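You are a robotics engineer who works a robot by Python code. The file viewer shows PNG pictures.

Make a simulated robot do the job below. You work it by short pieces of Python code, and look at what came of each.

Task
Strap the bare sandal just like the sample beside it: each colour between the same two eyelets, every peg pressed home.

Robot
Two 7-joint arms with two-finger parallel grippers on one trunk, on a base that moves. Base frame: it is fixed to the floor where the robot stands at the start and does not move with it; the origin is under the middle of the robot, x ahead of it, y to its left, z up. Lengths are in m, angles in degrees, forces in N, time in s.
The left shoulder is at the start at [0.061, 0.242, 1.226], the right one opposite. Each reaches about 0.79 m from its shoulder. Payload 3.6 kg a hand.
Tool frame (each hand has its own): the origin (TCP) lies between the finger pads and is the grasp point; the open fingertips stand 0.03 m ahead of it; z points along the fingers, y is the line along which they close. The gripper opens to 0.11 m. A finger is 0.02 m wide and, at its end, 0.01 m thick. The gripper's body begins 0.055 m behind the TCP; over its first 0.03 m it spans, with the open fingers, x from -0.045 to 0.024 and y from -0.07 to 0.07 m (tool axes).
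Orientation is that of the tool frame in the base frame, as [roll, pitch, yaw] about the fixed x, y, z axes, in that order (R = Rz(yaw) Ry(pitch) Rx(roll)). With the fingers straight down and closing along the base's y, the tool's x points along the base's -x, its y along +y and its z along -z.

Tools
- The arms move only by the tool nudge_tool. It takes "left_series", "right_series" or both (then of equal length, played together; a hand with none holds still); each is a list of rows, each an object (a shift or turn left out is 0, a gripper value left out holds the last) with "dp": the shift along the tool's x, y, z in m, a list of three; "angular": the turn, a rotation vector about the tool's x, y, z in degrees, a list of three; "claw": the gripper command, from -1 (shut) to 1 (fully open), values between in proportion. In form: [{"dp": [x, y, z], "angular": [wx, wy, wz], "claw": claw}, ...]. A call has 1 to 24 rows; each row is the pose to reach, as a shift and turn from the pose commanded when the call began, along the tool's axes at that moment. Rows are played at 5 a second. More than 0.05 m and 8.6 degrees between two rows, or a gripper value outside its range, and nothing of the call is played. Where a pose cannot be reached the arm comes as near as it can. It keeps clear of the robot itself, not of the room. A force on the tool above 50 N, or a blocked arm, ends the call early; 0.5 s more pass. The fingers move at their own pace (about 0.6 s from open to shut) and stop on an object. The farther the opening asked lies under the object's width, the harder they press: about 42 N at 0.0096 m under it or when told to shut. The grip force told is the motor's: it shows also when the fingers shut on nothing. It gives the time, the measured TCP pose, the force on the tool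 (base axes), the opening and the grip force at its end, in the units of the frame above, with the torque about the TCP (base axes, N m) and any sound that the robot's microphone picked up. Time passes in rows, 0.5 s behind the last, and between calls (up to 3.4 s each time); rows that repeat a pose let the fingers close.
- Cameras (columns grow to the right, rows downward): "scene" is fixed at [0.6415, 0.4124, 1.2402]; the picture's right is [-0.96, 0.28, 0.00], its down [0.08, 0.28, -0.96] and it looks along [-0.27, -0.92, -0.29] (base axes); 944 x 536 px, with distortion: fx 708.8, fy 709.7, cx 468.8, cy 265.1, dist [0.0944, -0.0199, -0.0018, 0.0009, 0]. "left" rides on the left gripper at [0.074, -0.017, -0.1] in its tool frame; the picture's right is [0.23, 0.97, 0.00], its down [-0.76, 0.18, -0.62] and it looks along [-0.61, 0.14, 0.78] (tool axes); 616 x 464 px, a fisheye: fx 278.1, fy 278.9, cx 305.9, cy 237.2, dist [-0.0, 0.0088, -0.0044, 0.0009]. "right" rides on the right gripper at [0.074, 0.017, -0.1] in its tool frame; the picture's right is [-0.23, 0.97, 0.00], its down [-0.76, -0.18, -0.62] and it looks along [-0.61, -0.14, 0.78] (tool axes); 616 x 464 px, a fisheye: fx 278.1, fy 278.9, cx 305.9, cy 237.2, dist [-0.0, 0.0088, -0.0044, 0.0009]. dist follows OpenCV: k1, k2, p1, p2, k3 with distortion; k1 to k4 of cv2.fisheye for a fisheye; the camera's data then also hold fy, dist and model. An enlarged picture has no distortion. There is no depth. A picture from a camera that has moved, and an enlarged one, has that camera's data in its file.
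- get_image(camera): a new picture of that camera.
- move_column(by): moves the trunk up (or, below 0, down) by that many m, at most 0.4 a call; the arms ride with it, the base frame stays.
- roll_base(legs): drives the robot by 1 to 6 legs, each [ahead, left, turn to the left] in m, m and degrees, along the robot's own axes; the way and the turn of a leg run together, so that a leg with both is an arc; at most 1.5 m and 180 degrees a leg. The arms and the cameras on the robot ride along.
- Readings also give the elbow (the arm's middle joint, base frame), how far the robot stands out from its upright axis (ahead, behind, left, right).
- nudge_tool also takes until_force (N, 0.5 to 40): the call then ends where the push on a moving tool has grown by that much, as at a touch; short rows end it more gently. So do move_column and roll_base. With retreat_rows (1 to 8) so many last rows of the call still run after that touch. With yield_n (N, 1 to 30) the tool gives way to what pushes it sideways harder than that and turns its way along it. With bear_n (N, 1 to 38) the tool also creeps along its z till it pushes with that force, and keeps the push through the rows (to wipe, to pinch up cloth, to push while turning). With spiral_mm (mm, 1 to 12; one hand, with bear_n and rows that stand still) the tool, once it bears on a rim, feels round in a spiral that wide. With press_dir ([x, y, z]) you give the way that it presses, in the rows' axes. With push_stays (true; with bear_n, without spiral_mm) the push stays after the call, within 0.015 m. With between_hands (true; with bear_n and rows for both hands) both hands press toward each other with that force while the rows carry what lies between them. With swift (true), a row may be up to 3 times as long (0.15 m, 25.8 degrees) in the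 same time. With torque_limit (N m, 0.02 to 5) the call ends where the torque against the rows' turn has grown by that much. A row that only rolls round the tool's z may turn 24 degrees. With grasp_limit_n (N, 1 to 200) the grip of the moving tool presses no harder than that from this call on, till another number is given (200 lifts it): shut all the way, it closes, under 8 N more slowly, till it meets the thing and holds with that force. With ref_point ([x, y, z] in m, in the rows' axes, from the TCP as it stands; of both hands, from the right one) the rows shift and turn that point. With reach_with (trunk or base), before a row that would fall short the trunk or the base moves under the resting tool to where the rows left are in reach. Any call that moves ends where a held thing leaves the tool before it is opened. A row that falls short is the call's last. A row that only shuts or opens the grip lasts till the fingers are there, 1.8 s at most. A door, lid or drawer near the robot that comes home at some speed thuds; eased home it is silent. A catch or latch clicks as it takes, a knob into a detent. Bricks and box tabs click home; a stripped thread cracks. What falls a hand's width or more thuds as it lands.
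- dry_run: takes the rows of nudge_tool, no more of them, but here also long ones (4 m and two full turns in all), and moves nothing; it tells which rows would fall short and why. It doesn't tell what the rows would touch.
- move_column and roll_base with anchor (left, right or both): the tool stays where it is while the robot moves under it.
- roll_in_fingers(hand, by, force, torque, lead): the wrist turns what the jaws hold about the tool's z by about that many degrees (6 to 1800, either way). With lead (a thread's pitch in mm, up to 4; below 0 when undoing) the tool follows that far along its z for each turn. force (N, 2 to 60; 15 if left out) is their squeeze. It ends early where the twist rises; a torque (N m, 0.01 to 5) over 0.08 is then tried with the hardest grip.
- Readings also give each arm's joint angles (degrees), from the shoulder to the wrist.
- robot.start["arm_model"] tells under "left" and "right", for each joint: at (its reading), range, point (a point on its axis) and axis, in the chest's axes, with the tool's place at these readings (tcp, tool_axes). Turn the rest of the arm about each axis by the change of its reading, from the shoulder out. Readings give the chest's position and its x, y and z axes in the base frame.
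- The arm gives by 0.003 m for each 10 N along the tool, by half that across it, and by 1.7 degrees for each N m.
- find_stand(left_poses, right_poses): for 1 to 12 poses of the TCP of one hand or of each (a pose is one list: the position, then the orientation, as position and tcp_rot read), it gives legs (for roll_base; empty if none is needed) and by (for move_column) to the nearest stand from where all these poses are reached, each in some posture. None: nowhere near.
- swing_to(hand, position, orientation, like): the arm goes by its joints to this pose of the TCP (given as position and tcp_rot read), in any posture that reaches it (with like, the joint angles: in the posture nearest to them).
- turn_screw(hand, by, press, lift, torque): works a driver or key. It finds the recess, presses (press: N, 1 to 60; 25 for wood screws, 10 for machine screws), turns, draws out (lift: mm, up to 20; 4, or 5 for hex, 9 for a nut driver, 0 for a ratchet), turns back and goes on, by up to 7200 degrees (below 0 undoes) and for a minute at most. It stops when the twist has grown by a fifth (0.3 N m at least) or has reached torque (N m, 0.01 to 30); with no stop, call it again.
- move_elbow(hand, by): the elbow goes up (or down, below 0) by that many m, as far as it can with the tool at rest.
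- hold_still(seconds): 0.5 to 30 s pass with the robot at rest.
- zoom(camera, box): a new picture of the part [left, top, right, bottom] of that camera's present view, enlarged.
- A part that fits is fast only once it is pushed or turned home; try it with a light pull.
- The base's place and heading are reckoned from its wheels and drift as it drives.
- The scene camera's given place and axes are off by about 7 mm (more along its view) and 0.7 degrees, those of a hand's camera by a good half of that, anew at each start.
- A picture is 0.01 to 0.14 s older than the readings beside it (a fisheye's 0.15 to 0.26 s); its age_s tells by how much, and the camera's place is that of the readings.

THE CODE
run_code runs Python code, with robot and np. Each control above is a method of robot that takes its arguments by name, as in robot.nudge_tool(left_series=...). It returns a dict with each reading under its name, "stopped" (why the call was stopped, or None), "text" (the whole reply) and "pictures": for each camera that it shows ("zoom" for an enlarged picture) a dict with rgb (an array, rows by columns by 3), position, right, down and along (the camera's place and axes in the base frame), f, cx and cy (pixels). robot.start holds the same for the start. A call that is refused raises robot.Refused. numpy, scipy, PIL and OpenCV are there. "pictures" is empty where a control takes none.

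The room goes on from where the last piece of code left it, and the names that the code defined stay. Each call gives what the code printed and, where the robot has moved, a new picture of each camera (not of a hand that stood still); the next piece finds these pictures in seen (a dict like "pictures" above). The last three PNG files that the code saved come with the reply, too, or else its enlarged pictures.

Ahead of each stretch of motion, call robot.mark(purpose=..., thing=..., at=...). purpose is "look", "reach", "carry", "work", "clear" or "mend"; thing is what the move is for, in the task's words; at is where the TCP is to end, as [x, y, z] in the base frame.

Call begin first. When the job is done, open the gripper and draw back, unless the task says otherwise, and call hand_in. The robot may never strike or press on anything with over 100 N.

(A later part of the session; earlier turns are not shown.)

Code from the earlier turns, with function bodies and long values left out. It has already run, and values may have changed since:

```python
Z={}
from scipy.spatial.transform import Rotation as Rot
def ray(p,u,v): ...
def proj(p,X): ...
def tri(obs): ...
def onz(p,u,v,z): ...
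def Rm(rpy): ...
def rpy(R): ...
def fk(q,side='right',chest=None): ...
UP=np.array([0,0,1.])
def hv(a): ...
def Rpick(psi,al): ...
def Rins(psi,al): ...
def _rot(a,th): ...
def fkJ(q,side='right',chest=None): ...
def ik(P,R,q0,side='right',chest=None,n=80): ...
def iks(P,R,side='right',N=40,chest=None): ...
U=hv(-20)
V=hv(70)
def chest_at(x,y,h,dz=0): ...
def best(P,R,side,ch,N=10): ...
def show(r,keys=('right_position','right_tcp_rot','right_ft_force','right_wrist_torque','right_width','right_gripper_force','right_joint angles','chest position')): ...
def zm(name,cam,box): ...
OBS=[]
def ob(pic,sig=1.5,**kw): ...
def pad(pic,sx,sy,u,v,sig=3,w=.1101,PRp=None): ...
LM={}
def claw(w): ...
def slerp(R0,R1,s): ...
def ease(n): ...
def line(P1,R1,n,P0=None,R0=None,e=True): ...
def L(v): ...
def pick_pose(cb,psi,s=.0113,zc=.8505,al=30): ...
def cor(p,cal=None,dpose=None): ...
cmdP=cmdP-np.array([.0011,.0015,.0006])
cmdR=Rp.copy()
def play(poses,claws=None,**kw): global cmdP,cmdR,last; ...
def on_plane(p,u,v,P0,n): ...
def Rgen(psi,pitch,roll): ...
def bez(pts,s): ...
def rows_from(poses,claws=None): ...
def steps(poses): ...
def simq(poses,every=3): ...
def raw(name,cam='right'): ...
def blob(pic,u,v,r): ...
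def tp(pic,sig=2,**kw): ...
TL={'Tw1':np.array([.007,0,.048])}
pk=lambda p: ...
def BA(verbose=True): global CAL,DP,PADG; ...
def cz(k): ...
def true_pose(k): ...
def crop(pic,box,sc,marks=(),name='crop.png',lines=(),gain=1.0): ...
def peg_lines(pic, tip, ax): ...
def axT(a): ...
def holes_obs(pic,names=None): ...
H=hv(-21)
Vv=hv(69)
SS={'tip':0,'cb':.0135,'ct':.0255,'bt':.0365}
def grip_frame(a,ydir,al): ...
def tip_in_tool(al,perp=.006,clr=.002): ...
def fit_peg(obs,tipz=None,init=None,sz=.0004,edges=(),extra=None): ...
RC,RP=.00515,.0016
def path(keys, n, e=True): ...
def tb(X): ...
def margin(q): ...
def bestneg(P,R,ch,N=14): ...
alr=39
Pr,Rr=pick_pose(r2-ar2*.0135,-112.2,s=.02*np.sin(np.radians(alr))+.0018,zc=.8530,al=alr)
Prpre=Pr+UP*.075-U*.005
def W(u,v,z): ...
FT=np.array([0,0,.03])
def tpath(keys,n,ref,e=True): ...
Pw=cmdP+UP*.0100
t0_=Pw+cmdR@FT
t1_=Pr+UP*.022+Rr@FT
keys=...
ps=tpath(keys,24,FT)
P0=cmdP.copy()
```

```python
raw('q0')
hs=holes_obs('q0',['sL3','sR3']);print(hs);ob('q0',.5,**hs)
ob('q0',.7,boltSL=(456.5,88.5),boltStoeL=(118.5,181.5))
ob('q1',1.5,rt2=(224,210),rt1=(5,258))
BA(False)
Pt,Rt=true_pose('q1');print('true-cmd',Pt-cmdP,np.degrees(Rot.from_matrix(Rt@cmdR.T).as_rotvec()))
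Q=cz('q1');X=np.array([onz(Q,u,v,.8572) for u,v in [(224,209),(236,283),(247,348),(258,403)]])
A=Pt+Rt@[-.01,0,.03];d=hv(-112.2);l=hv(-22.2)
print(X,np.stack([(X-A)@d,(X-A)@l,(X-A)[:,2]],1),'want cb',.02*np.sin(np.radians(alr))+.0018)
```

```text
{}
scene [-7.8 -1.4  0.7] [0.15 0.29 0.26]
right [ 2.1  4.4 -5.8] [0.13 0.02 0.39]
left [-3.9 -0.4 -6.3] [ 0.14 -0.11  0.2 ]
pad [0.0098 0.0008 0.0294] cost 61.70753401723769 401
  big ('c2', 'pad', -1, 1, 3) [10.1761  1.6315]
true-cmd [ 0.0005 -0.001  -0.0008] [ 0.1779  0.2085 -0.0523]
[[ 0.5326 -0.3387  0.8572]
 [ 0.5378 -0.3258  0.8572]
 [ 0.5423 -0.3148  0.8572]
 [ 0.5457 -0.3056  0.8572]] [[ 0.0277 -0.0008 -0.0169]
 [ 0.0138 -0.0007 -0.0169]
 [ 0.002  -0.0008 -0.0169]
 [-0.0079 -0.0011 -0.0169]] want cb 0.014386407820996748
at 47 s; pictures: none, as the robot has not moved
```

```python
P1=cmdP-d*.0007-l*.00075
ps=[(P1-UP*z,cmdR) for z in (.004,.009,.014,.017,.019,.0205,.022,.0235,.025)]
r=play(ps,until_force=3)
print('corner A',np.array(r['right_position'])+Rm(r['right_tcp_rot'])@[-.01,0,.03])
zm('s_1','right',[255,130,355,230])
```

```text
stopped: stopped in row 9 (right hand): the force on the tool changed by as much as was asked; the commanded pose now lies on the row's line, as far along as the tool got t 49.9
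   right_position [0.5503, -0.2966, 0.8783]
   right_tcp_rot [179.7, -50.9, -111.8]
   right_ft_force [-1.6, 0.1, 2.5]
   right_wrist_torque [-0.08, 0.03, -0.01]
   right_width 0.0237
   right_gripper_force 0.2
   right_joint angles [75.2, 4.2, -97.7, 25.5, 103.6, -133.3, 6.8]
   chest position [0.0398, -0.001, 1.2312]
   ["right joints allow a turn about the tool's z of: [160.0, -180.0]", "stopped in row 9 (right hand): the force on the tool changed by as much as was asked; the commanded pose now lies on the row's line, as far along as the tool got"]
   cmd [ 0.5494 -0.2957  0.8783] meas-cmd mm [ 0.9 -0.9  0. ] [0.16 0.14 0.17]
corner A [ 0.5439 -0.3123  0.8516]
s_1 1605.8 313.7 657.4 [ 0.5466 -0.259   0.998 ]
at 50 s; pictures: scene, right, 103_zoom.png
```

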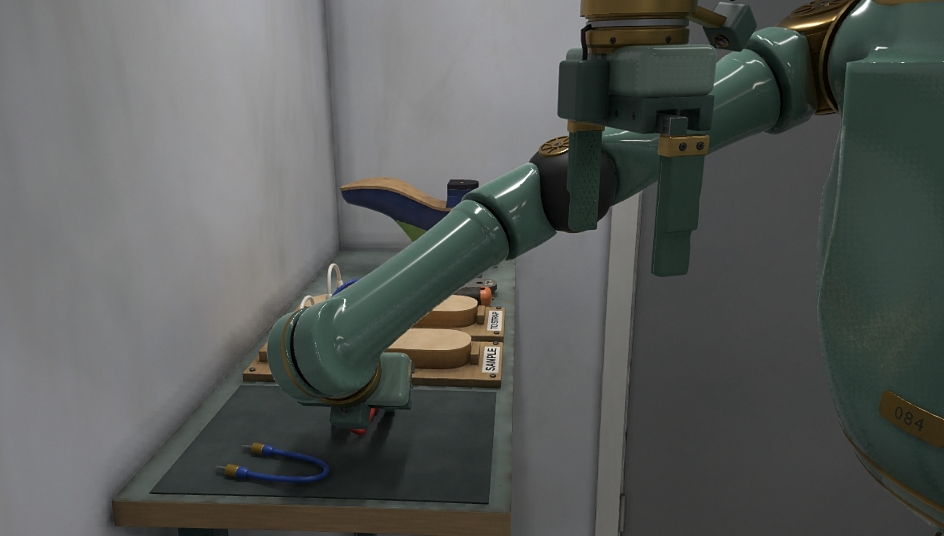

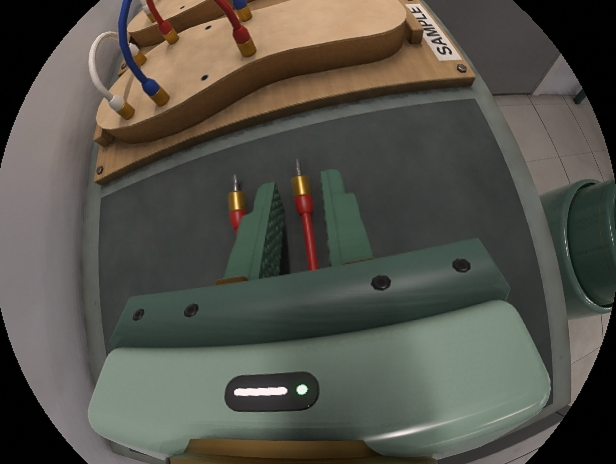

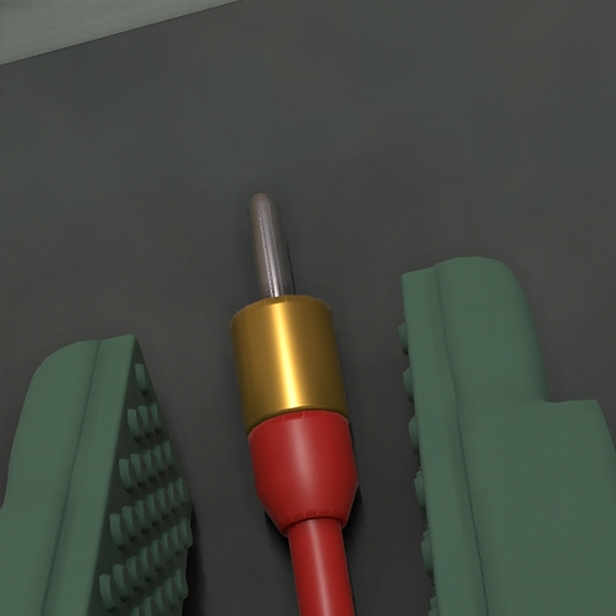

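```python
Q=cor(Z['s_1']);Pm,Rm_=Z['s_1']['P'],Z['s_1']['R'];A=Pm+Rm_@[-.01,0,.03]
X=np.array([onz(Q,u,v,A[2]+.005) for u,v in [(260,193),(281,318),(299,430),(314,530)]])
print(np.stack([(X-A)@d,(X-A)@l],1),(X-Pm)@Rm_)
tTr=((X-Pm)@Rm_)[0];tTr[1]=0
Ri=Rins(27,alr);print(np.degrees(Rot.from_matrix(cmdR.T@Ri).magnitude()))
t0_=cmdP+cmdR@tTr;t1_=LM['bL4']+UP*.032
keys=[(0,t0_,cmdR),(.2,t0_+UP*.05-U*.012,slerp(cmdR,Ri,.03)),(.42,W(.565,-.19,.975),slerp(cmdR,Ri,.32)),(.65,W(.575,-.30,.975),slerp(cmdR,Ri,.75)),(.85,t1_+UP*.022-U*.01,slerp(cmdR,Ri,.97)),(1,t1_,Ri)]
ps=tpath(keys,24,tTr);print(steps(ps));simq(ps,3)
for P,R in ps[::2]: print('tip',tb(P+R@tTr),'2nd',tb(P+R@(tTr+[0,-.035,0])),'cam',tb(P+R@[.09,.017,-.1]),'b',tb(P+R@[0,.07,-.055]),tb(P+R@[0,-.07,-.055]))
print(robot.dry_run(right_series=rows_from(ps))['text'])
```

```text
[[ 0.0295  0.0005]
 [ 0.0156  0.0003]
 [ 0.0037  0.0003]
 [-0.0067  0.0003]] [[ 0.0125 -0.0004  0.0498]
 [ 0.0037 -0.0003  0.039 ]
 [-0.0038 -0.0002  0.0297]
 [-0.0103 -0.0003  0.0217]]
96.97882244907814
(np.float64(0.04499087010574236), np.float64(11.832736653723776))
0 [  75.    4.  -98.   25.  103. -133.    7.] 0.0001 el [ 0.35 -0.23  1.11] wr [ 0.61 -0.16  1.  ]
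3 [  77.    8.  -97.   35.  109. -140.   15.] 0.0 el [ 0.35 -0.26  1.12] wr [ 0.6  -0.16  1.02]
6 [  82.   16.  -99.   51.  124. -150.   31.] 0.0 el [ 0.36 -0.3   1.15] wr [ 0.59 -0.16  1.06]
9 [  92.   42.  -94.   89.  131. -142.   45.] 0.0001 el [ 0.31 -0.43  1.21] wr [ 0.52 -0.24  1.17]
12 [  75.   75.  -69.  108.  112. -107.   22.] 0.0 el [ 0.16 -0.54  1.2 ] wr [ 0.42 -0.41  1.21]
15 [ 65.  93. -69.  99. 117. -63. -13.] 0.0001 el [ 0.07 -0.56  1.23] wr [ 0.36 -0.55  1.18]
18 [ 62.  93. -75.  90. 132. -47. -35.] 0.0 el [ 0.07 -0.56  1.23] wr [ 0.34 -0.6   1.13]
21 [ 61.  91. -77.  88. 135. -44. -39.] 0.0001 el [ 0.08 -0.56  1.22] wr [ 0.35 -0.6   1.12]
23 [ 61.  91. -77.  87. 136. -44. -40.] 0.0 el [ 0.08 -0.56  1.22] wr [ 0.35 -0.6   1.11]
tip [ 0.6155 -0.1362  0.8577] 2nd [ 0.6505 -0.1376  0.8577] cam [ 0.6011 -0.0682  1.0122] b [ 0.549  -0.0444  0.9139] [ 0.6889 -0.0498  0.914 ]
tip [ 0.6144 -0.1349  0.8653] 2nd [ 0.6494 -0.1363  0.8655] cam [ 0.5997 -0.0679  1.0203] b [ 0.548  -0.0432  0.9221] [ 0.6879 -0.049   0.9225]
tip [ 0.611  -0.1343  0.8812] 2nd [ 0.646  -0.1359  0.8815] cam [ 0.5957 -0.0695  1.037 ] b [ 0.5447 -0.0431  0.9388] [ 0.6846 -0.0497  0.94  ]
tip [ 0.604  -0.1363  0.9055] 2nd [ 0.6389 -0.1383  0.9061] cam [ 0.5878 -0.0746  1.0625] b [ 0.5379 -0.0458  0.9645] [ 0.6777 -0.0536  0.9667]
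tip [ 0.5842 -0.1558  0.9479] 2nd [ 0.6187 -0.1609  0.9508] cam [ 0.5574 -0.1267  1.1127] b [ 0.5193 -0.0739  1.0195] [ 0.6573 -0.0943  1.031 ]
tip [ 0.5641 -0.1947  0.975 ] 2nd [ 0.5975 -0.2041  0.9797] cam [ 0.5206 -0.2047  1.1385] b [ 0.4981 -0.1266  1.0589] [ 0.6317 -0.1642  1.0776]
tip [ 0.5664 -0.2606  0.975 ] 2nd [ 0.5974 -0.2762  0.98  ] cam [ 0.495  -0.3185  1.1174] b [ 0.4947 -0.2155  1.0691] [ 0.6185 -0.2779  1.0891]
tip [ 0.5822 -0.3137  0.9724] 2nd [ 0.6106 -0.334   0.9757] cam [ 0.4865 -0.4003  1.0822] b [ 0.5026 -0.2887  1.0676] [ 0.6159 -0.3698  1.0808]
tip [ 0.6101 -0.3426  0.9507] 2nd [ 0.6368 -0.3652  0.9521] cam [ 0.5005 -0.44    1.0357] b [ 0.5246 -0.3291  1.0431] [ 0.6313 -0.4195  1.0489]
tip [ 0.6211 -0.3467  0.935 ] 2nd [ 0.647  -0.3702  0.9354] cam [ 0.5054 -0.4473  1.0072] b [ 0.5326 -0.3383  1.0252] [ 0.6361 -0.4326  1.0268]
tip [ 0.6254 -0.3467  0.9255] 2nd [ 0.6511 -0.3704  0.9256] cam [ 0.5084 -0.4478  0.9948] b [ 0.5363 -0.3394  1.0151] [ 0.6391 -0.4344  1.0157]
tip [ 0.627  -0.3463  0.9207] 2nd [ 0.6526 -0.3702  0.9207] cam [ 0.5093 -0.4477  0.9885] b [ 0.5375 -0.3396  1.01  ] [ 0.64   -0.4351  1.0101]
every row is in reach
at 50 s; pictures: scene
```

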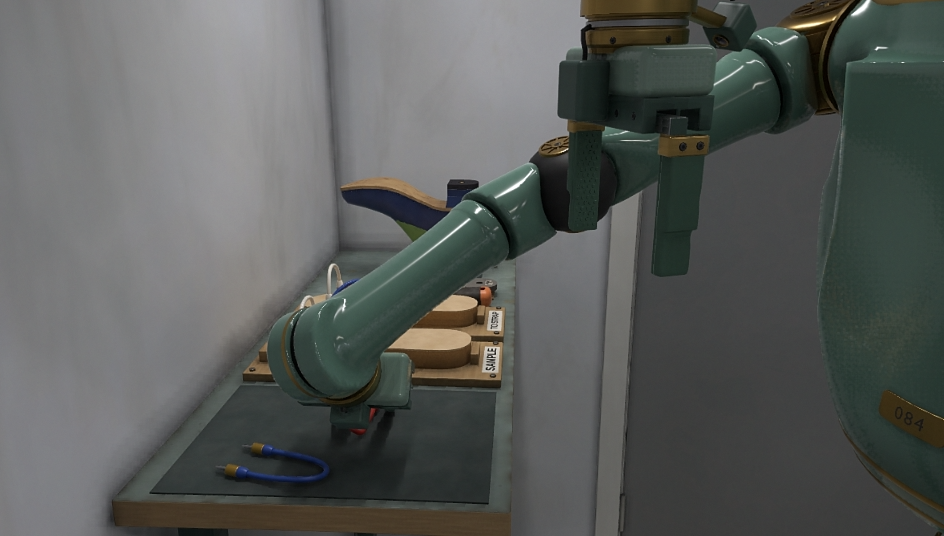

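```python
P1=cmdP+d*.0008+UP*.0004
r=play([(P1,cmdR)]*4,[claw(.016),-1.,-1.,-1.])
if 0.007<r['right_width']<0.011:
    tTr=tTr-cmdR.T@(d*.0008)
    t0_=cmdP+cmdR@tTr
    keys=[(0,t0_,cmdR),(.22,t0_+UP*.06-U*.014,slerp(cmdR,Ri,.03)),(.44,W(.56,-.19,.985),slerp(cmdR,Ri,.32)),(.66,W(.572,-.30,.98),slerp(cmdR,Ri,.75)),(.85,t1_+UP*.024-U*.01,slerp(cmdR,Ri,.97)),(1,t1_,Ri)]
    ps=tpath(keys,24,tTr)
    robot.mark(purpose='carry',thing='red strap, first peg to the left rear eyelet',at=L(ps[-1][0]-UP*.045))
    r=play(ps,swift=True)
    zm('t1','right',[210,90,370,250]);zm('t2','scene',[320,225,480,316])
```

```text
stopped: None t 51.2
   right_position [0.5494, -0.2944, 0.8792]
   right_tcp_rot [179.8, -51.2, -112.0]
   right_ft_force [0.7, 1.1, 3.0]
   right_wrist_torque [-0.05, -0.03, 0.03]
   right_width 0.0093
   right_gripper_force 41.5
   right_joint angles [75.2, 4.8, -97.7, 27.0, 104.1, -134.1, 8.1]
   chest position [0.04, -0.0009, 1.2312]
   ["right joints allow a turn about the tool's z of: [160.0, -180.0]"]
   cmd [ 0.5491 -0.2964  0.8787] meas-cmd mm [0.3 2.  0.5] [-0.14  0.19  0.04]
stopped: None t 56.3
   right_position [0.4516, -0.5497, 0.9659]
   right_tcp_rot [180.0, 38.8, -153.0]
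   right_ft_force [0.4, 0.6, 0.1]
   right_wrist_torque [0.02, 0.05, 0.02]
   right_width 0.0093
   right_gripper_force 41.5
   right_joint angles [76.1, 91.4, -91.3, 87.3, 134.8, -44.6, -39.6]
   chest position [0.0413, 0.0002, 1.2297]
   ["right joints allow a turn about the tool's z of: [210.0, -130.0]"]
   cmd [ 0.4517 -0.5497  0.9658] meas-cmd mm [-0.1  0.   0.1] [-0.09  0.18  0.  ]
t1 935.3 372.9 570.6 [ 0.3357 -0.589   0.996 ]
t2 4182.8 876.4 236.0 [0.6415 0.4124 1.2402]
at 56 s; pictures: scene, right, 109_zoom.png, 110_zoom.png
```

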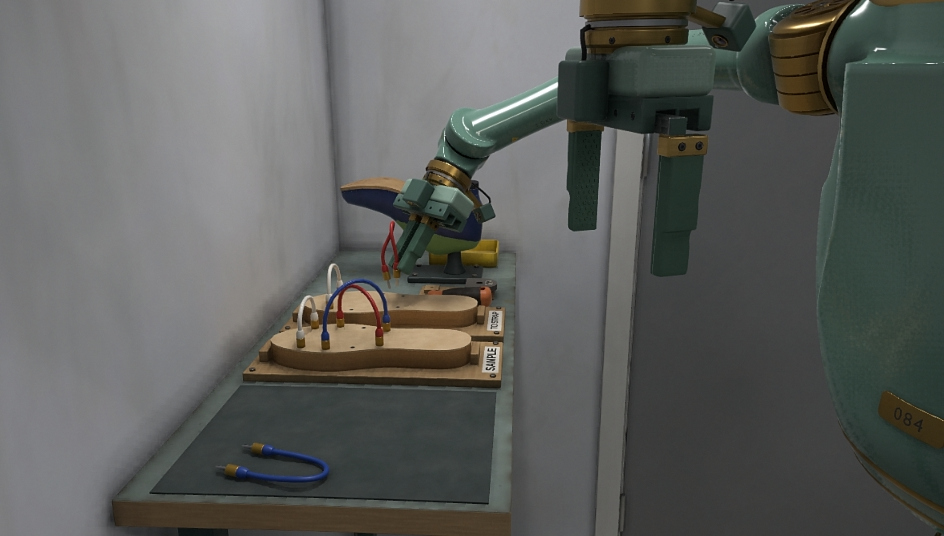

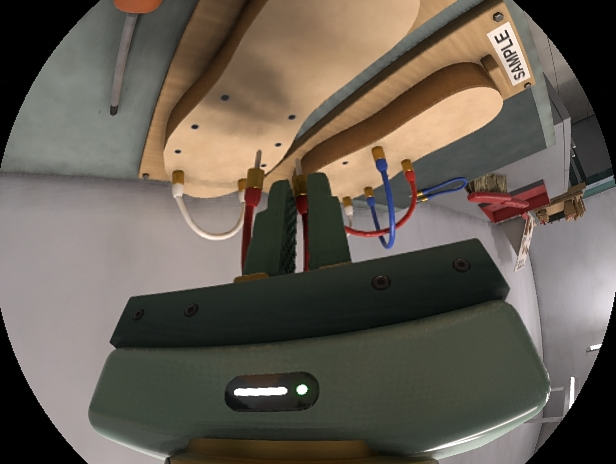

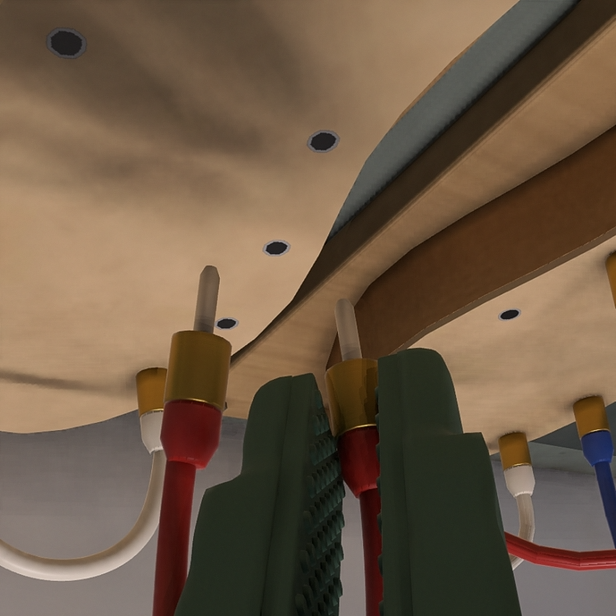

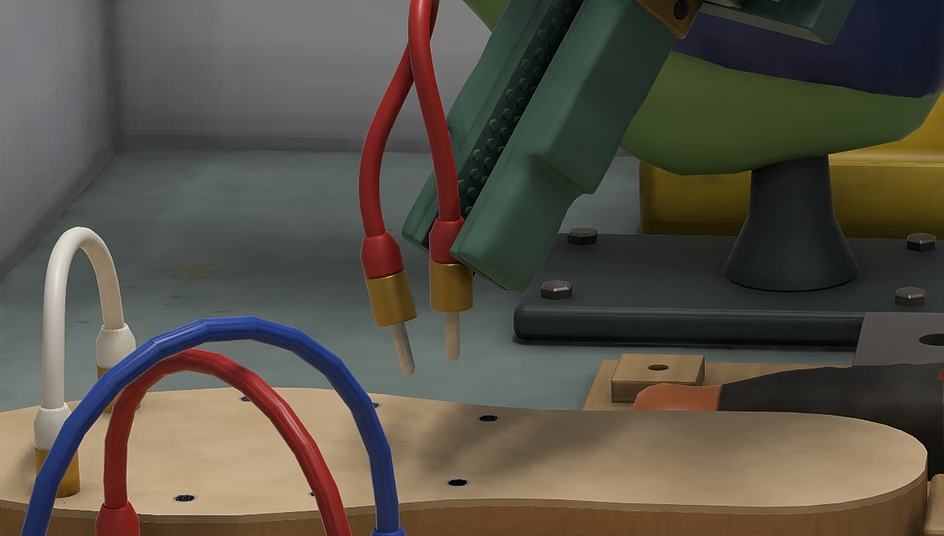

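```python
raw('t0')
hs=holes_obs('t0',['bR3','bR2']);print(hs);ob('t0',.5,**hs)
hs=holes_obs('t1',['bR4','bL4','bL3','sR3']);print(hs);ob('t1',1,**hs)
hs=holes_obs('t2',['bR4','bL4','bL2']);print(hs);ob('t2',1,**hs)
TL['Tr1']=tTr.copy();tp('t1',1.5,Tr1=(343.5,299));tp('t2',1.2,Tr1=(453.5,360))
BA(False)
Pt,Rt=true_pose('t1');tipW=Pt+Rt@TL['Tr1'];print('true-cmd',Pt-cmdP,TL['Tr1'],'hole-tip',LM['bL4']-tipW)
ta,aa=fit_peg([('t1','tip',343.5,299,1.5),('t1','cb',352,366,3),('t2','tip',453.5,360,1),('t2','cb',452,307,1.5),('t2','ct',450.5,260,2),('t2','bt',448,219,2)],init=np.r_[tipW,0,0,-1])
tb_,ab_=fit_peg([('t1','tip',211,266,1.5),('t1','cb',201,338,2),('t1','ct',193,408,2),('t1','bt',183,465,3),('t2','tip',410,374,1),('t2','cb',396,319,1.5),('t2','ct',385,272,2),('t2','bt',376,234,2)],init=np.r_[tipW,0,0,-1])
H2=hv(27);Y2=hv(117)
print('held axis h,y',aa@H2,aa@Y2,'second rel',(tb_-ta)@H2,(tb_-ta)@Y2,(tb_-ta)[2],'axis',ab_@H2,ab_@Y2)
crop('t2',(350,200,500,500),3,proj(cz('t2'),np.array([tipW,LM['bL4'],[*tipW[:2],LM['bL4'][2]]])),'t2.png',peg_lines('t2',tipW,-UP),1.4)
crop('t1',(280,110,420,480),2,proj(cz('t1'),np.array([tipW,LM['bL4'],[*tipW[:2],LM['bL4'][2]]])),'t1.png',peg_lines('t1',tipW,-UP),1.4)
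```

```text
{'bR3': (194.49, 126.24), 'bR2': (177.46, 151.22)}
{'bR4': (65.86, 42.61), 'bL4': (322.53, 140.87), 'bL3': (275.91, 247.7), 'sR3': (508.64, 313.67)}
{'bR4': (488.39, 417.84), 'bL4': (457.29, 482.21)}
scene [-8.1 -1.3  0.4] [0.16 0.31 0.22]
right [ 2.1  4.3 -5.9] [0.08 0.01 0.39]
left [-4.  -0.3 -6.5] [ 0.15 -0.08  0.2 ]
pad [0.0099 0.0008 0.0294] cost 68.12454814349881 430
  big ('a4', 'pad', 1, 1, 3) [6.6469 3.7867]
  big ('c2', 'pad', -1, 1, 3) [10.1352  1.4901]
true-cmd [ 0.0001 -0.0005  0.0011] [0.0127 0.0001 0.0503] hole-tip [-0.0002  0.0005 -0.0317]
tip [ 0.471  -0.5404  0.9195] axis [-0.0005 -0.0329 -0.9995] res [ 0.1 -2.2  1.7  0.1 -1.  -0.8 -0.6 -0.2 -0.4 -0.2  0.3 -1.4  0. ]
tip [ 0.4779 -0.5615  0.9099] axis [-0.1664  0.2091 -0.9636] res [ 0.2 -0.4  0.3  0.1 -0.1 -1.9  0.5  0.3 -0.6 -1.2  0.3  0.8 -0.1  0.6 -0.9 -2.   0. ]
held axis h,y -0.015399150086318774 -0.029051666342627923 second rel -0.0034300653338518766 -0.02197444243975796 -0.009628149372794437 axis -0.053303280729393894 0.2618209773413396
at 56 s; pictures: t2.png, t1.png
```

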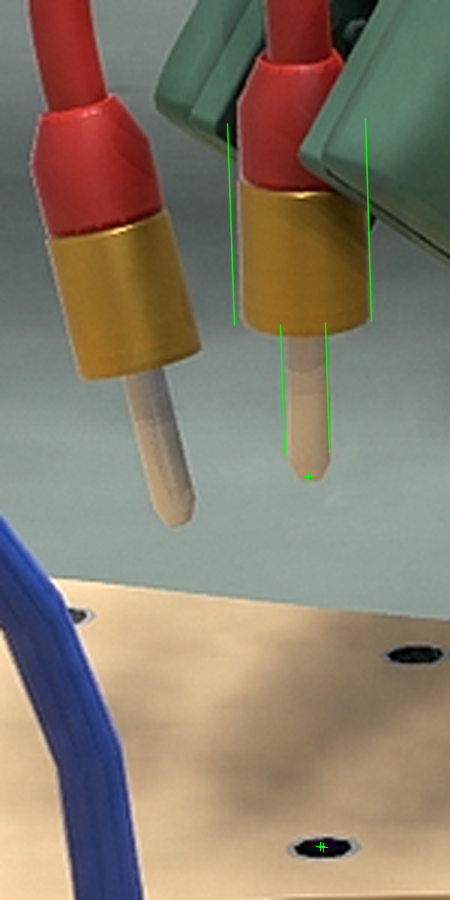

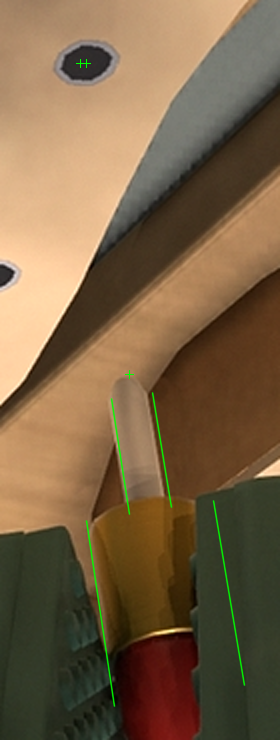

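```python
tT=TL['Tr1'].copy();off=Pt-cmdP
hole=LM['bL4']-off
t0_=cmdP+cmdR@tT
keys=[(0,t0_,cmdR),(.38,hole-Y2*.0175+UP*.012,cmdR),(.58,hole-Y2*.0165+UP*.005,cmdR),(1,hole+UP*.003,cmdR)]
ps=tpath(keys,13,tT)
r=play(ps)
zm('u1','right',[220,110,360,250]);zm('u2','scene',[320,235,480,326])
```

```text
stopped: None t 59.2
   right_position [0.4528, -0.5501, 0.9362]
   right_tcp_rot [180.0, 38.7, -153.0]
   right_ft_force [0.2, -1.2, 0.7]
   right_wrist_torque [-0.04, 0.0, 0.02]
   right_width 0.0093
   right_gripper_force 42.2
   right_joint angles [72.8, 89.0, -92.8, 84.9, 137.7, -40.1, -45.5]
   chest position [0.0412, 0.0002, 1.2297]
   ["right joints allow a turn about the tool's z of: [220.0, -120.0]"]
   cmd [ 0.4514 -0.5493  0.9371] meas-cmd mm [ 1.4 -0.8 -0.9] [-0.14  0.27  0.  ]
u1 1107.0 381.0 562.9 [ 0.3379 -0.588   0.9676]
u2 4182.8 876.4 177.1 [0.6415 0.4124 1.2402]
at 59 s; pictures: scene, right, 113_zoom.png, 114_zoom.png
```

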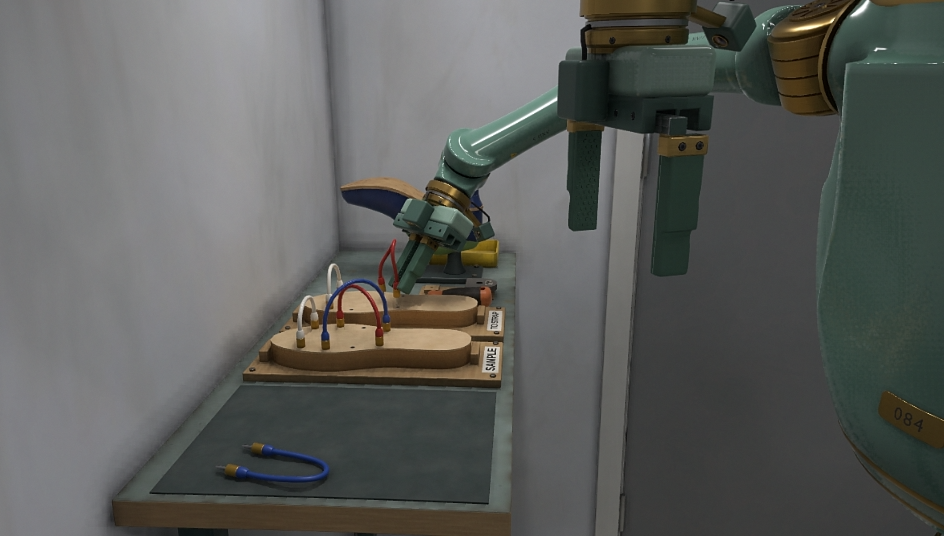

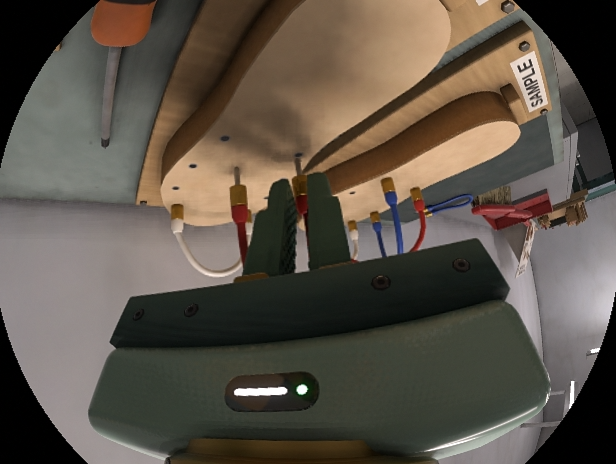

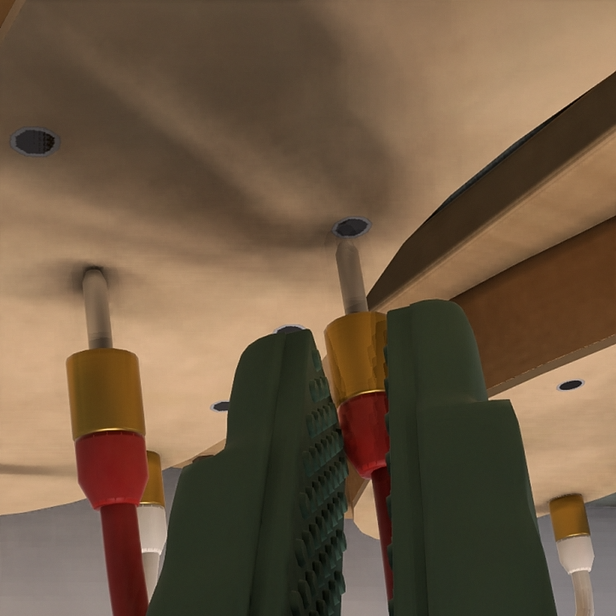

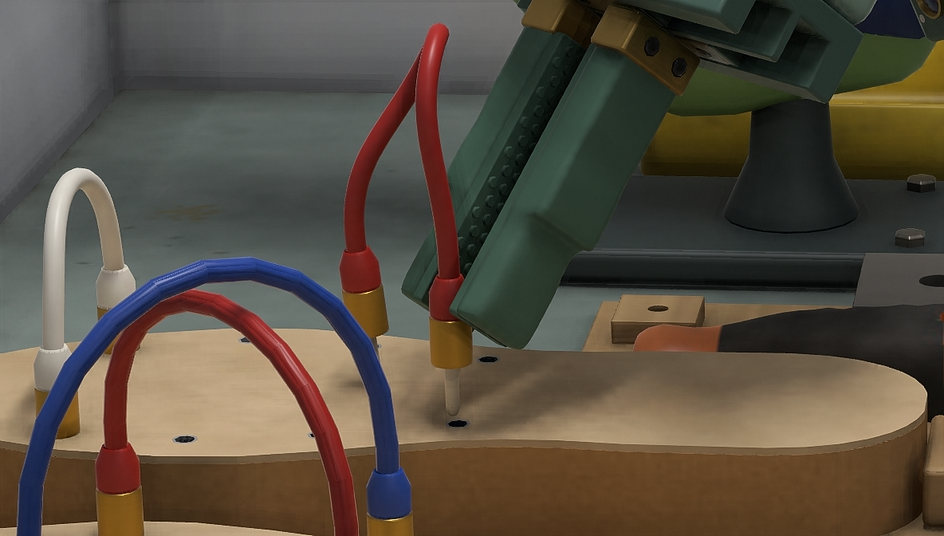

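```python
raw('u0')
ob('u1',1,bL4=(351,227.5),bR4=(35,142),sR3=(570,385))
hs=holes_obs('u0',['bR3','bR2']);ob('u0',.5,**hs)
tp('u1',2,Tr1=(345.5,240));tp('u2',1.2,Tr1=(453,415.5))
BA(False)
Pt,Rt=true_pose('u1');tipW=Pt+Rt@TL['Tr1'];e=LM['bL4']-tipW;print('true-cmd',Pt-cmdP,TL['Tr1'],'hole-tip',e,e@H2,e@Y2)
Xt,_=tri([(cz('u1'),345.5,240),(cz('u2'),453,415.5)]);Xh,_2=tri([(cz('u1'),351,227.5),(cz('u2'),457.3,423.3)]);print('direct',Xh-Xt,_,_2)
crop('u2',(425,350,490,440),8,proj(cz('u2'),np.array([tipW,LM['bL4'],[*tipW[:2],LM['bL4'][2]]])),'u2.png',(),1.5)
crop('u1',(310,205,400,330),6,proj(cz('u1'),np.array([tipW,LM['bL4'],[*tipW[:2],LM['bL4'][2]]])),'u1.png',(),1.6)
```

```text
scene [-8.  -1.4  0.3] [0.16 0.31 0.22]
right [ 2.1  4.2 -5.8] [0.07 0.01 0.38]
left [-4.  -0.4 -6.5] [ 0.15 -0.08  0.2 ]
pad [0.0099 0.0008 0.0294] cost 70.1252645998533 450
  big ('a4', 'pad', 1, 1, 3) [6.6855 3.7015]
  big ('c2', 'pad', -1, 1, 3) [10.0982  1.4096]
  big ('t2', 'Tr1', 453.5, 360, 1.2) [-0.9351 -2.6757]
true-cmd [ 0.0014 -0.0009 -0.0006] [0.0128 0.     0.0498] hole-tip [-0.0008  0.0007 -0.0016] -0.0004136429531733749 0.0010406458116796326
direct [-0.0008  0.0009 -0.0017] [0.1, 0.1] [0.0, 0.0]
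at 59 s; pictures: u2.png, u1.png
```

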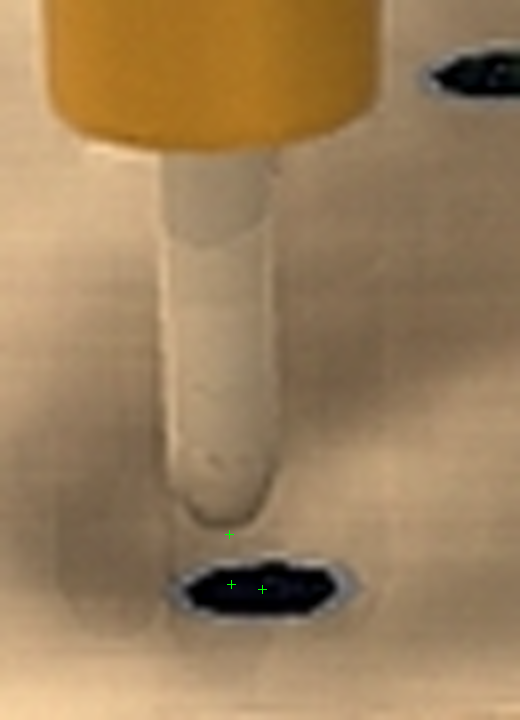

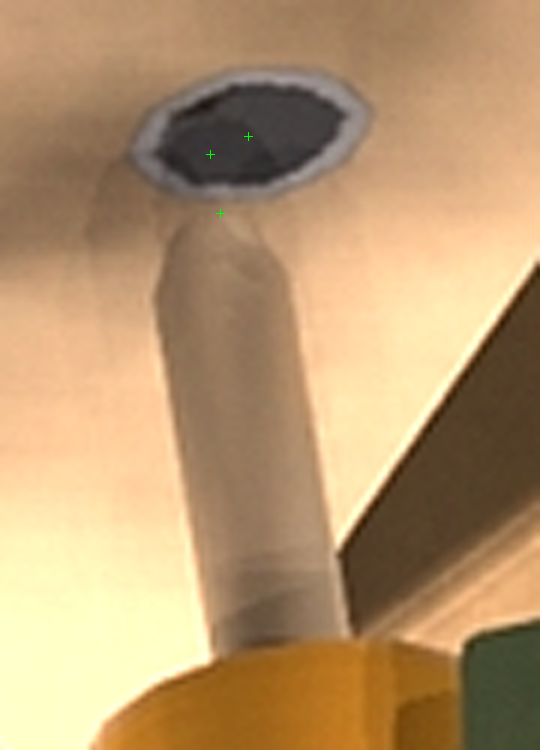

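```python
P1=cmdP+np.array([-.0008,.0009,0])
robot.mark(purpose='work',thing='red strap, press the first peg home',at=L(P1-UP*.0152))
ps=[(P1,cmdR),(P1-UP*.0005,cmdR)]+[(P1-UP*z,cmdR) for z in np.arange(.002,.0245,.002)]
r=play(ps,until_force=20)
print('tip',(np.array(r['right_position'])+Rm(r['right_tcp_rot'])@TL['Tr1'])-LM['bL4'])
zm('v1','right',[200,120,350,270]);zm('v2','scene',[320,235,480,326])
```

```text
stopped: None t 62.4
   right_position [0.451, -0.5487, 0.9213]
   right_tcp_rot [-179.6, 39.7, -153.0]
   right_ft_force [0.4, -0.5, 14.8]
   right_wrist_torque [0.15, -0.21, 0.03]
   right_width 0.0093
   right_gripper_force 42.1
   right_joint angles [70.2, 87.7, -93.6, 83.2, 142.0, -36.6, -51.9]
   chest position [0.0389, 0.0016, 1.2298]
   ["right joints allow a turn about the tool's z of: [220.0, -120.0]", 'heard: snap']
   cmd [ 0.4506 -0.5484  0.9131] meas-cmd mm [ 0.4 -0.3  8.2] [ 0.04 -0.76 -0.25]
tip [-0.0001  0.0008 -0.0132]
v1 1030.8 440.5 486.7 [ 0.3369 -0.5874  0.9493]
v2 4182.8 876.4 177.1 [0.6415 0.4124 1.2402]
at 62 s; pictures: scene, right, 117_zoom.png, 118_zoom.png
```

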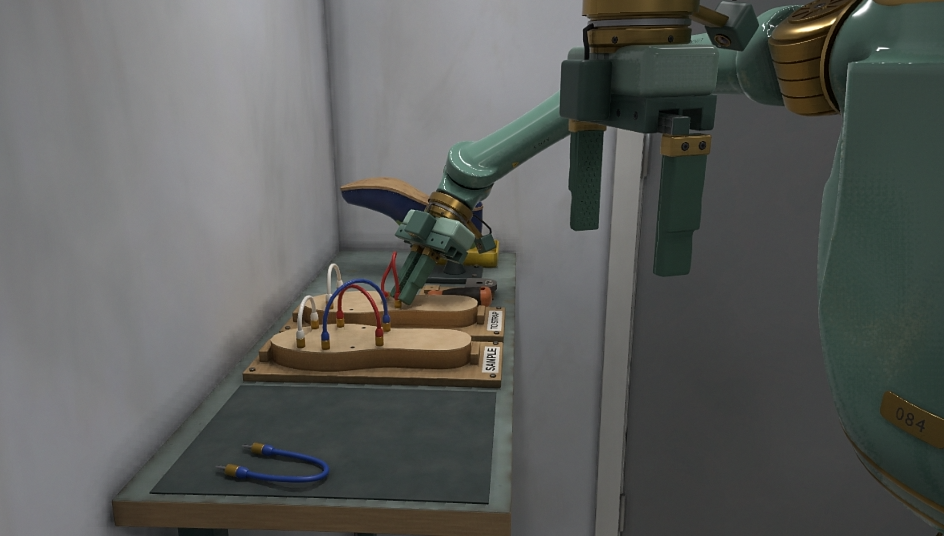

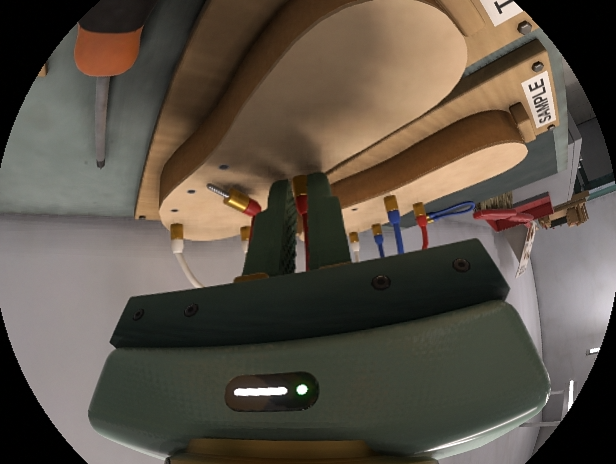

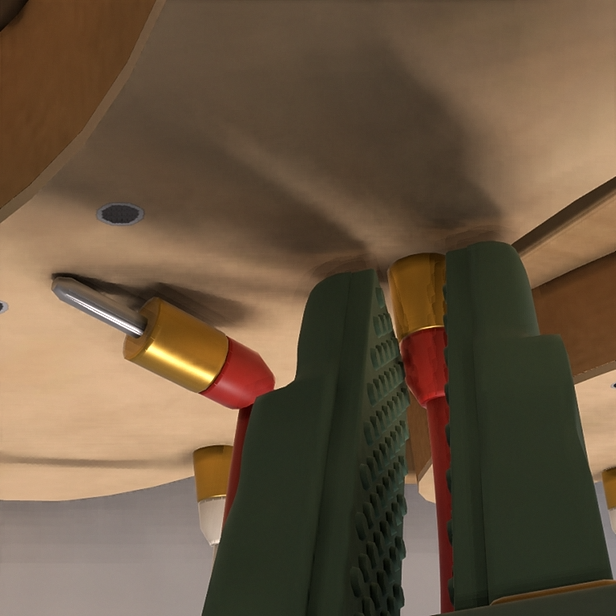

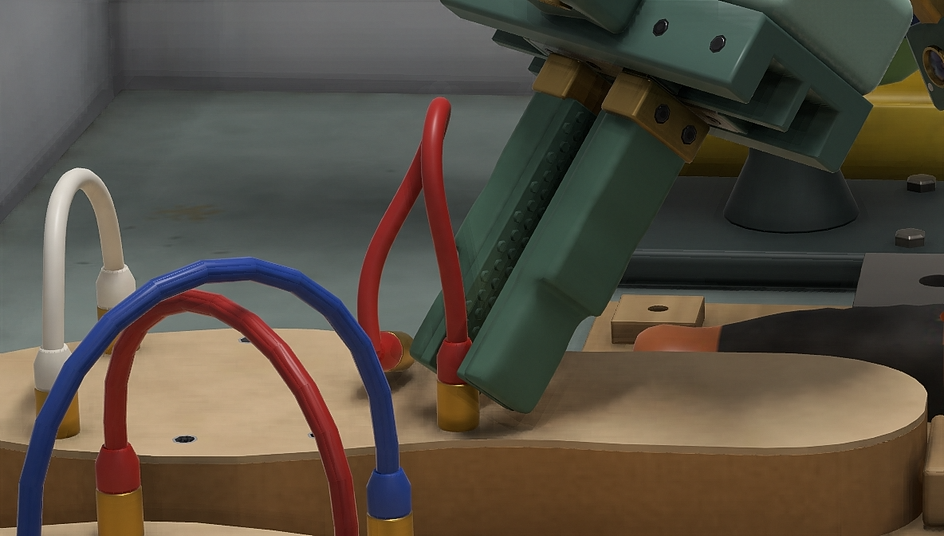

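```python
raw('v0')
ob('v1',1,bR4=(120.5,213.5));hs=holes_obs('v0',['bR3','bR2']);print(hs);ob('v0',.5,**hs)
ob('v0',1,boltSL=(543,124),boltSR=(524,49))
BA(False)
tc,ac=fit_peg([('v1','tip',54,283,2),('v1','cb',142,331,2),('v1','ct',214,367,3),('v2','ct',393,351,4),('v2','bt',380,352,5)],.8895,sz=.0008,init=np.r_[LM['bL4']-V*.06,-V*.9-UP*.3],
  edges=[('v1',RC,175,306,.0003),('v1',RC,215,329,.0003),('v1',-RC,140,366,.0003),('v1',-RC,190,391,.0003)])
print('tip',tb(tc),'bt',tb(tc-ac*.0365),'axis',tb(ac),'head_t',np.degrees(np.arctan2(ac@V,ac@U)),'elev',np.degrees(np.arcsin(-ac[2])))
crop('v2',(340,300,460,420),6,proj(cz('v2'),np.array([tc-ac*s for s in SS.values()])),'v2.png',peg_lines('v2',tc,ac),1.5)
crop('v1',(20,240,320,440),3,proj(cz('v1'),np.array([tc-ac*s for s in SS.values()])),'v1.png',peg_lines('v1',tc,ac),1.4)
```

```text
{'bR3': (189.74, 190.01), 'bR2': (174.17, 210.14)}
scene [-8.2 -1.1  0.9] [0.16 0.32 0.3 ]
right [ 2.1  4.2 -6. ] [0.08 0.01 0.43]
left [-3.9 -0.3 -6.9] [ 0.1  -0.07  0.24]
pad [0.0099 0.0008 0.0295] cost 121.51374133675377 466
  big ('a4', 'boltSR', 564, 280, 2) [-4.6025 13.6595]
  big ('r1', 'boltSR', 373, 63, 1.5) [-9.9355 -2.0812]
  big ('v0', 'bR3', 189.74, 190.01, 0.5) [1.2949 0.9805]
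  big ('v0', 'boltSL', 543, 124, 1) [6.0722 0.5861]
  big ('v0', 'boltSR', 524, 49, 1) [3.1959 6.118 ]
  big ('c2', 'pad', -1, 1, 3) [10.3052  1.5269]
  big ('t2', 'Tr1', 453.5, 360, 1.2) [-1.0785 -2.9086]
tip [ 0.4603 -0.592   0.8943] axis [-0.5506 -0.7805 -0.2962] res [  1.7  -1.5   0.8  -1.3  -0.9  -0.2   5.8  -5.3   3.6  -4.3 -33.5 -33.8  33.3  32.7   6.    0. ]
tip [ 0.6351 -0.3989  0.8943] bt [ 0.6442 -0.3652  0.9051] axis [-0.2504 -0.9217 -0.2962] head_t -105.19905445339747 elev 17.22924157487622
at 62 s; pictures: v2.png, v1.png
```

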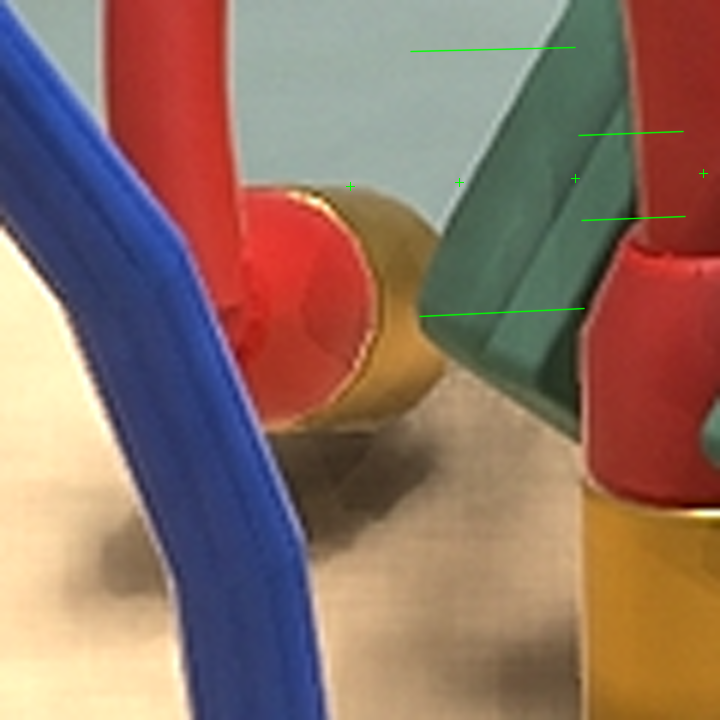

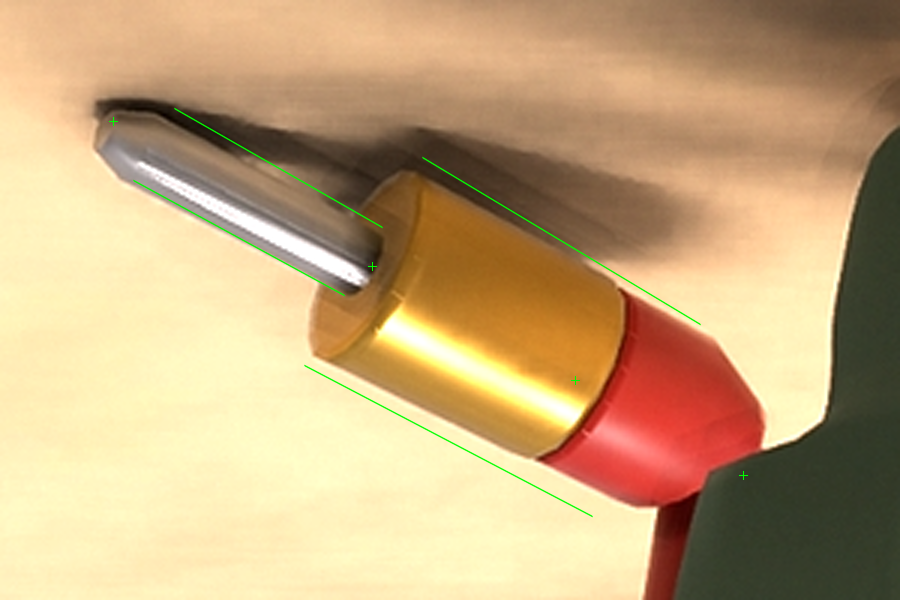

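```python
OBS[:]=[o for o in OBS if not(o[0]=='v0' and o[1].startswith('bolt'))]
BA(False)
tc,ac=fit_peg([('v1','tip',54,283,2),('v1','cb',142,331,2),('v1','ct',210,364,3),('v2','ct',386,351.5,2),('v2','cb',397,351,3)],.8892,sz=.0006,init=np.r_[tc,ac],
  edges=[('v1',-RC,175,307,.0003),('v1',-RC,215,329,.0003),('v1',RC,140,366,.0003),('v1',RC,190,390,.0003)])
print('tip',tb(tc),'bt',tb(tc-ac*.0365),'axis',tb(ac),'head_t',np.degrees(np.arctan2(ac@V,ac@U)),'elev',np.degrees(np.arcsin(-ac[2])))
crop('v2',(340,300,460,420),6,proj(cz('v2'),np.array([tc-ac*s for s in SS.values()])),'v2.png',peg_lines('v2',tc,ac),1.5)
crop('v1',(20,240,320,440),3,proj(cz('v1'),np.array([tc-ac*s for s in SS.values()])),'v1.png',peg_lines('v1',tc,ac),1.4)
```

```text
scene [-8.2 -1.3  0.4] [0.17 0.32 0.22]
right [ 2.1  4.2 -5.9] [0.06 0.02 0.39]
left [-4.  -0.3 -6.5] [ 0.15 -0.09  0.2 ]
pad [0.0099 0.0008 0.0294] cost 76.38408812107222 462
  big ('v0', 'bR3', 189.74, 190.01, 0.5) [1.2998 0.9228]
  big ('c2', 'pad', -1, 1, 3) [10.0984  1.5635]
  big ('t2', 'Tr1', 453.5, 360, 1.2) [-0.9437 -2.6869]
tip [ 0.4724 -0.5929  0.8892] axis [-0.4024 -0.8472 -0.3468] res [ 0.2  0.6 -0.3 -1.4  0.5 -0.  -0.8 -1.3 -0.1 -0.3  0.2  0.5 -0.2 -0.3  0.  -0. ]
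tip [ 0.6467 -0.3956  0.8892] bt [ 0.6499 -0.3615  0.9019] axis [-0.0884 -0.9337 -0.3468] head_t -95.4084248909549 elev 20.294613394750964
at 62 s; pictures: v2.png, v1.png
```

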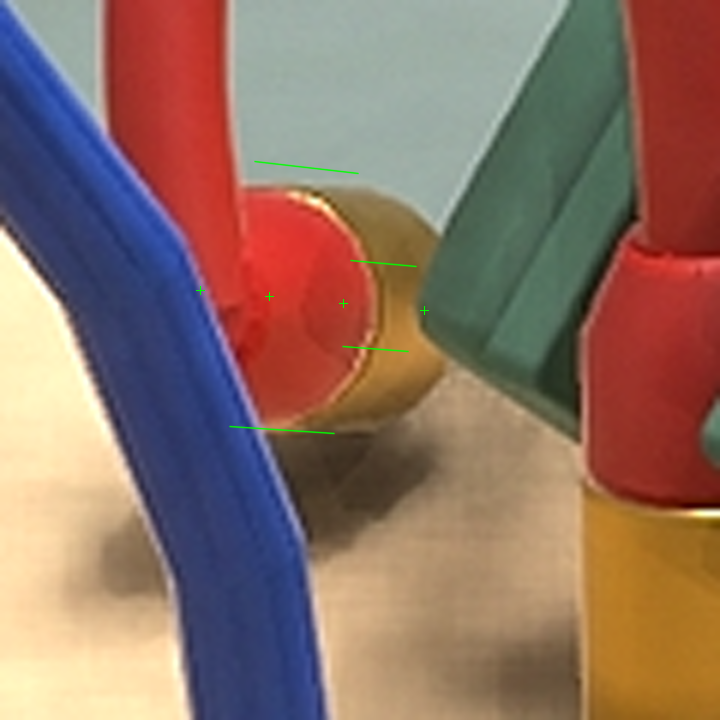

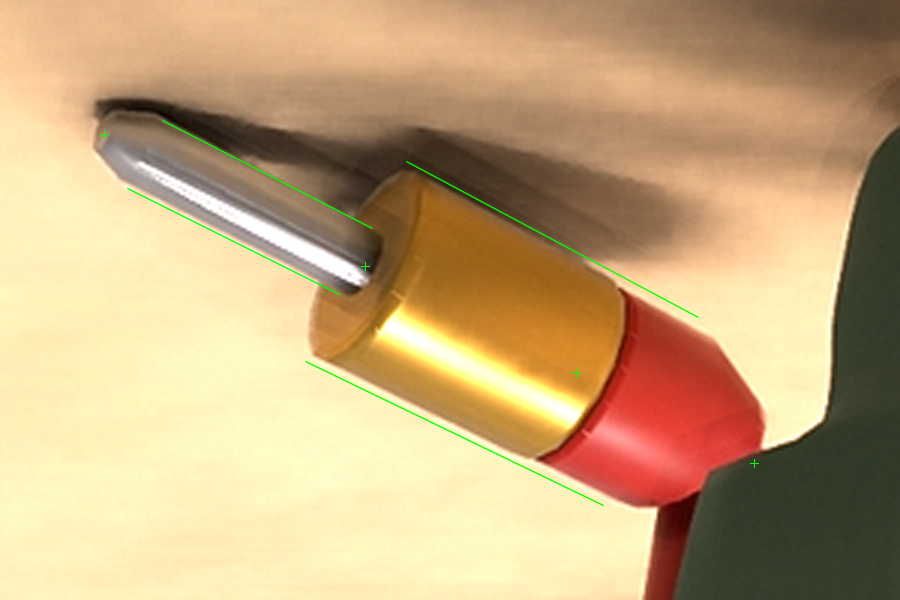

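```python
robot.mark(purpose='clear',thing='red strap, first peg',at=L(cmdP+UP*.009))
P0=cmdP.copy()
r=play([(P0+UP*.004,cmdR),(P0+UP*.008,cmdR),(P0+UP*.0085,cmdR),(P0+UP*.0095,cmdR)],[-1.,-1.,claw(.017),claw(.017)])
neck=tc-ac*.0365
beta=28
Rs=Rins(27,beta);XT=np.array([-.004,0,.03])   # where the strap is to cross the pad's end edge
x0=cmdP+cmdR@XT
x1=neck+UP*.0105-H2*.019
keys=[(0,x0,cmdR),(.35,x0-H2*.016+UP*.007,slerp(cmdR,Rs,.3)),(.7,(x0+x1)/2*[1,1,0]+UP*x1[2]-H2*.013-Y2*.004,slerp(cmdR,Rs,.85)),(1,x1,Rs)]
ps=tpath(keys,9,XT);print(steps(ps))
for P,R in ps:
    A=P+R@[-.01,0,.03]-LM['bL4'];B=P+R@[.01,0,.03]-LM['bL4'];print(round(A@H2*1e3),round(A@Y2*1e3),round(B[2]*1e3,1),end=' | ')
robot.mark(purpose='reach',thing='red strap, just above its second peg',at=L(neck+UP*.009-Rs@XT))
r=play(ps)
zm('w1','right',[235,120,385,270]);zm('w2','scene',[320,235,480,326])
```

```text
stopped: None t 63.8
   right_position [0.4516, -0.5484, 0.9219]
   right_tcp_rot [180.0, 39.1, -153.1]
   right_ft_force [-0.4, -0.1, -0.1]
   right_wrist_torque [0.01, 0.01, -0.01]
   right_width 0.017
   right_gripper_force 0.1
   right_joint angles [70.5, 88.2, -93.4, 84.1, 140.3, -37.0, -49.9]
   chest position [0.0407, -0.0004, 1.2298]
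   ["right joints allow a turn about the tool's z of: [220.0, -120.0]"]
   cmd [ 0.4506 -0.5484  0.9226] meas-cmd mm [ 1.   0.  -0.7] [ 0.05 -0.09 -0.1 ]
(np.float64(0.010853487317009252), np.float64(3.001632785385513))
3 2 5.6 | -2 3 7.8 | -9 3 10.7 | -12 -1 13.6 | -15 -11 16.3 | -15 -19 17.3 | -13 -24 17.5 | -10 -26 17.6 | -9 -27 17.6 | stopped: None t 65.8
   right_position [0.455, -0.5799, 0.9378]
   right_tcp_rot [179.9, 27.9, -153.0]
   right_ft_force [-0.2, -0.4, 0.1]
   right_wrist_torque [0.01, -0.05, 0.0]
   right_width 0.017
   right_gripper_force 0.1
   right_joint angles [74.3, 84.8, -88.9, 76.7, 129.7, -55.9, -32.4]
   chest position [0.0408, -0.0004, 1.2298]
   ["right joints allow a turn about the tool's z of: [200.0, -140.0]"]
   cmd [ 0.4545 -0.5786  0.937 ] meas-cmd mm [ 0.5 -1.3  0.8] [0.03 0.13 0.05]
w1 1045.3 290.2 484.9 [ 0.3468 -0.6133  0.9893]
w2 4182.8 876.4 177.1 [0.6415 0.4124 1.2402]
at 66 s; pictures: scene, right, 122_zoom.png, 123_zoom.png
```

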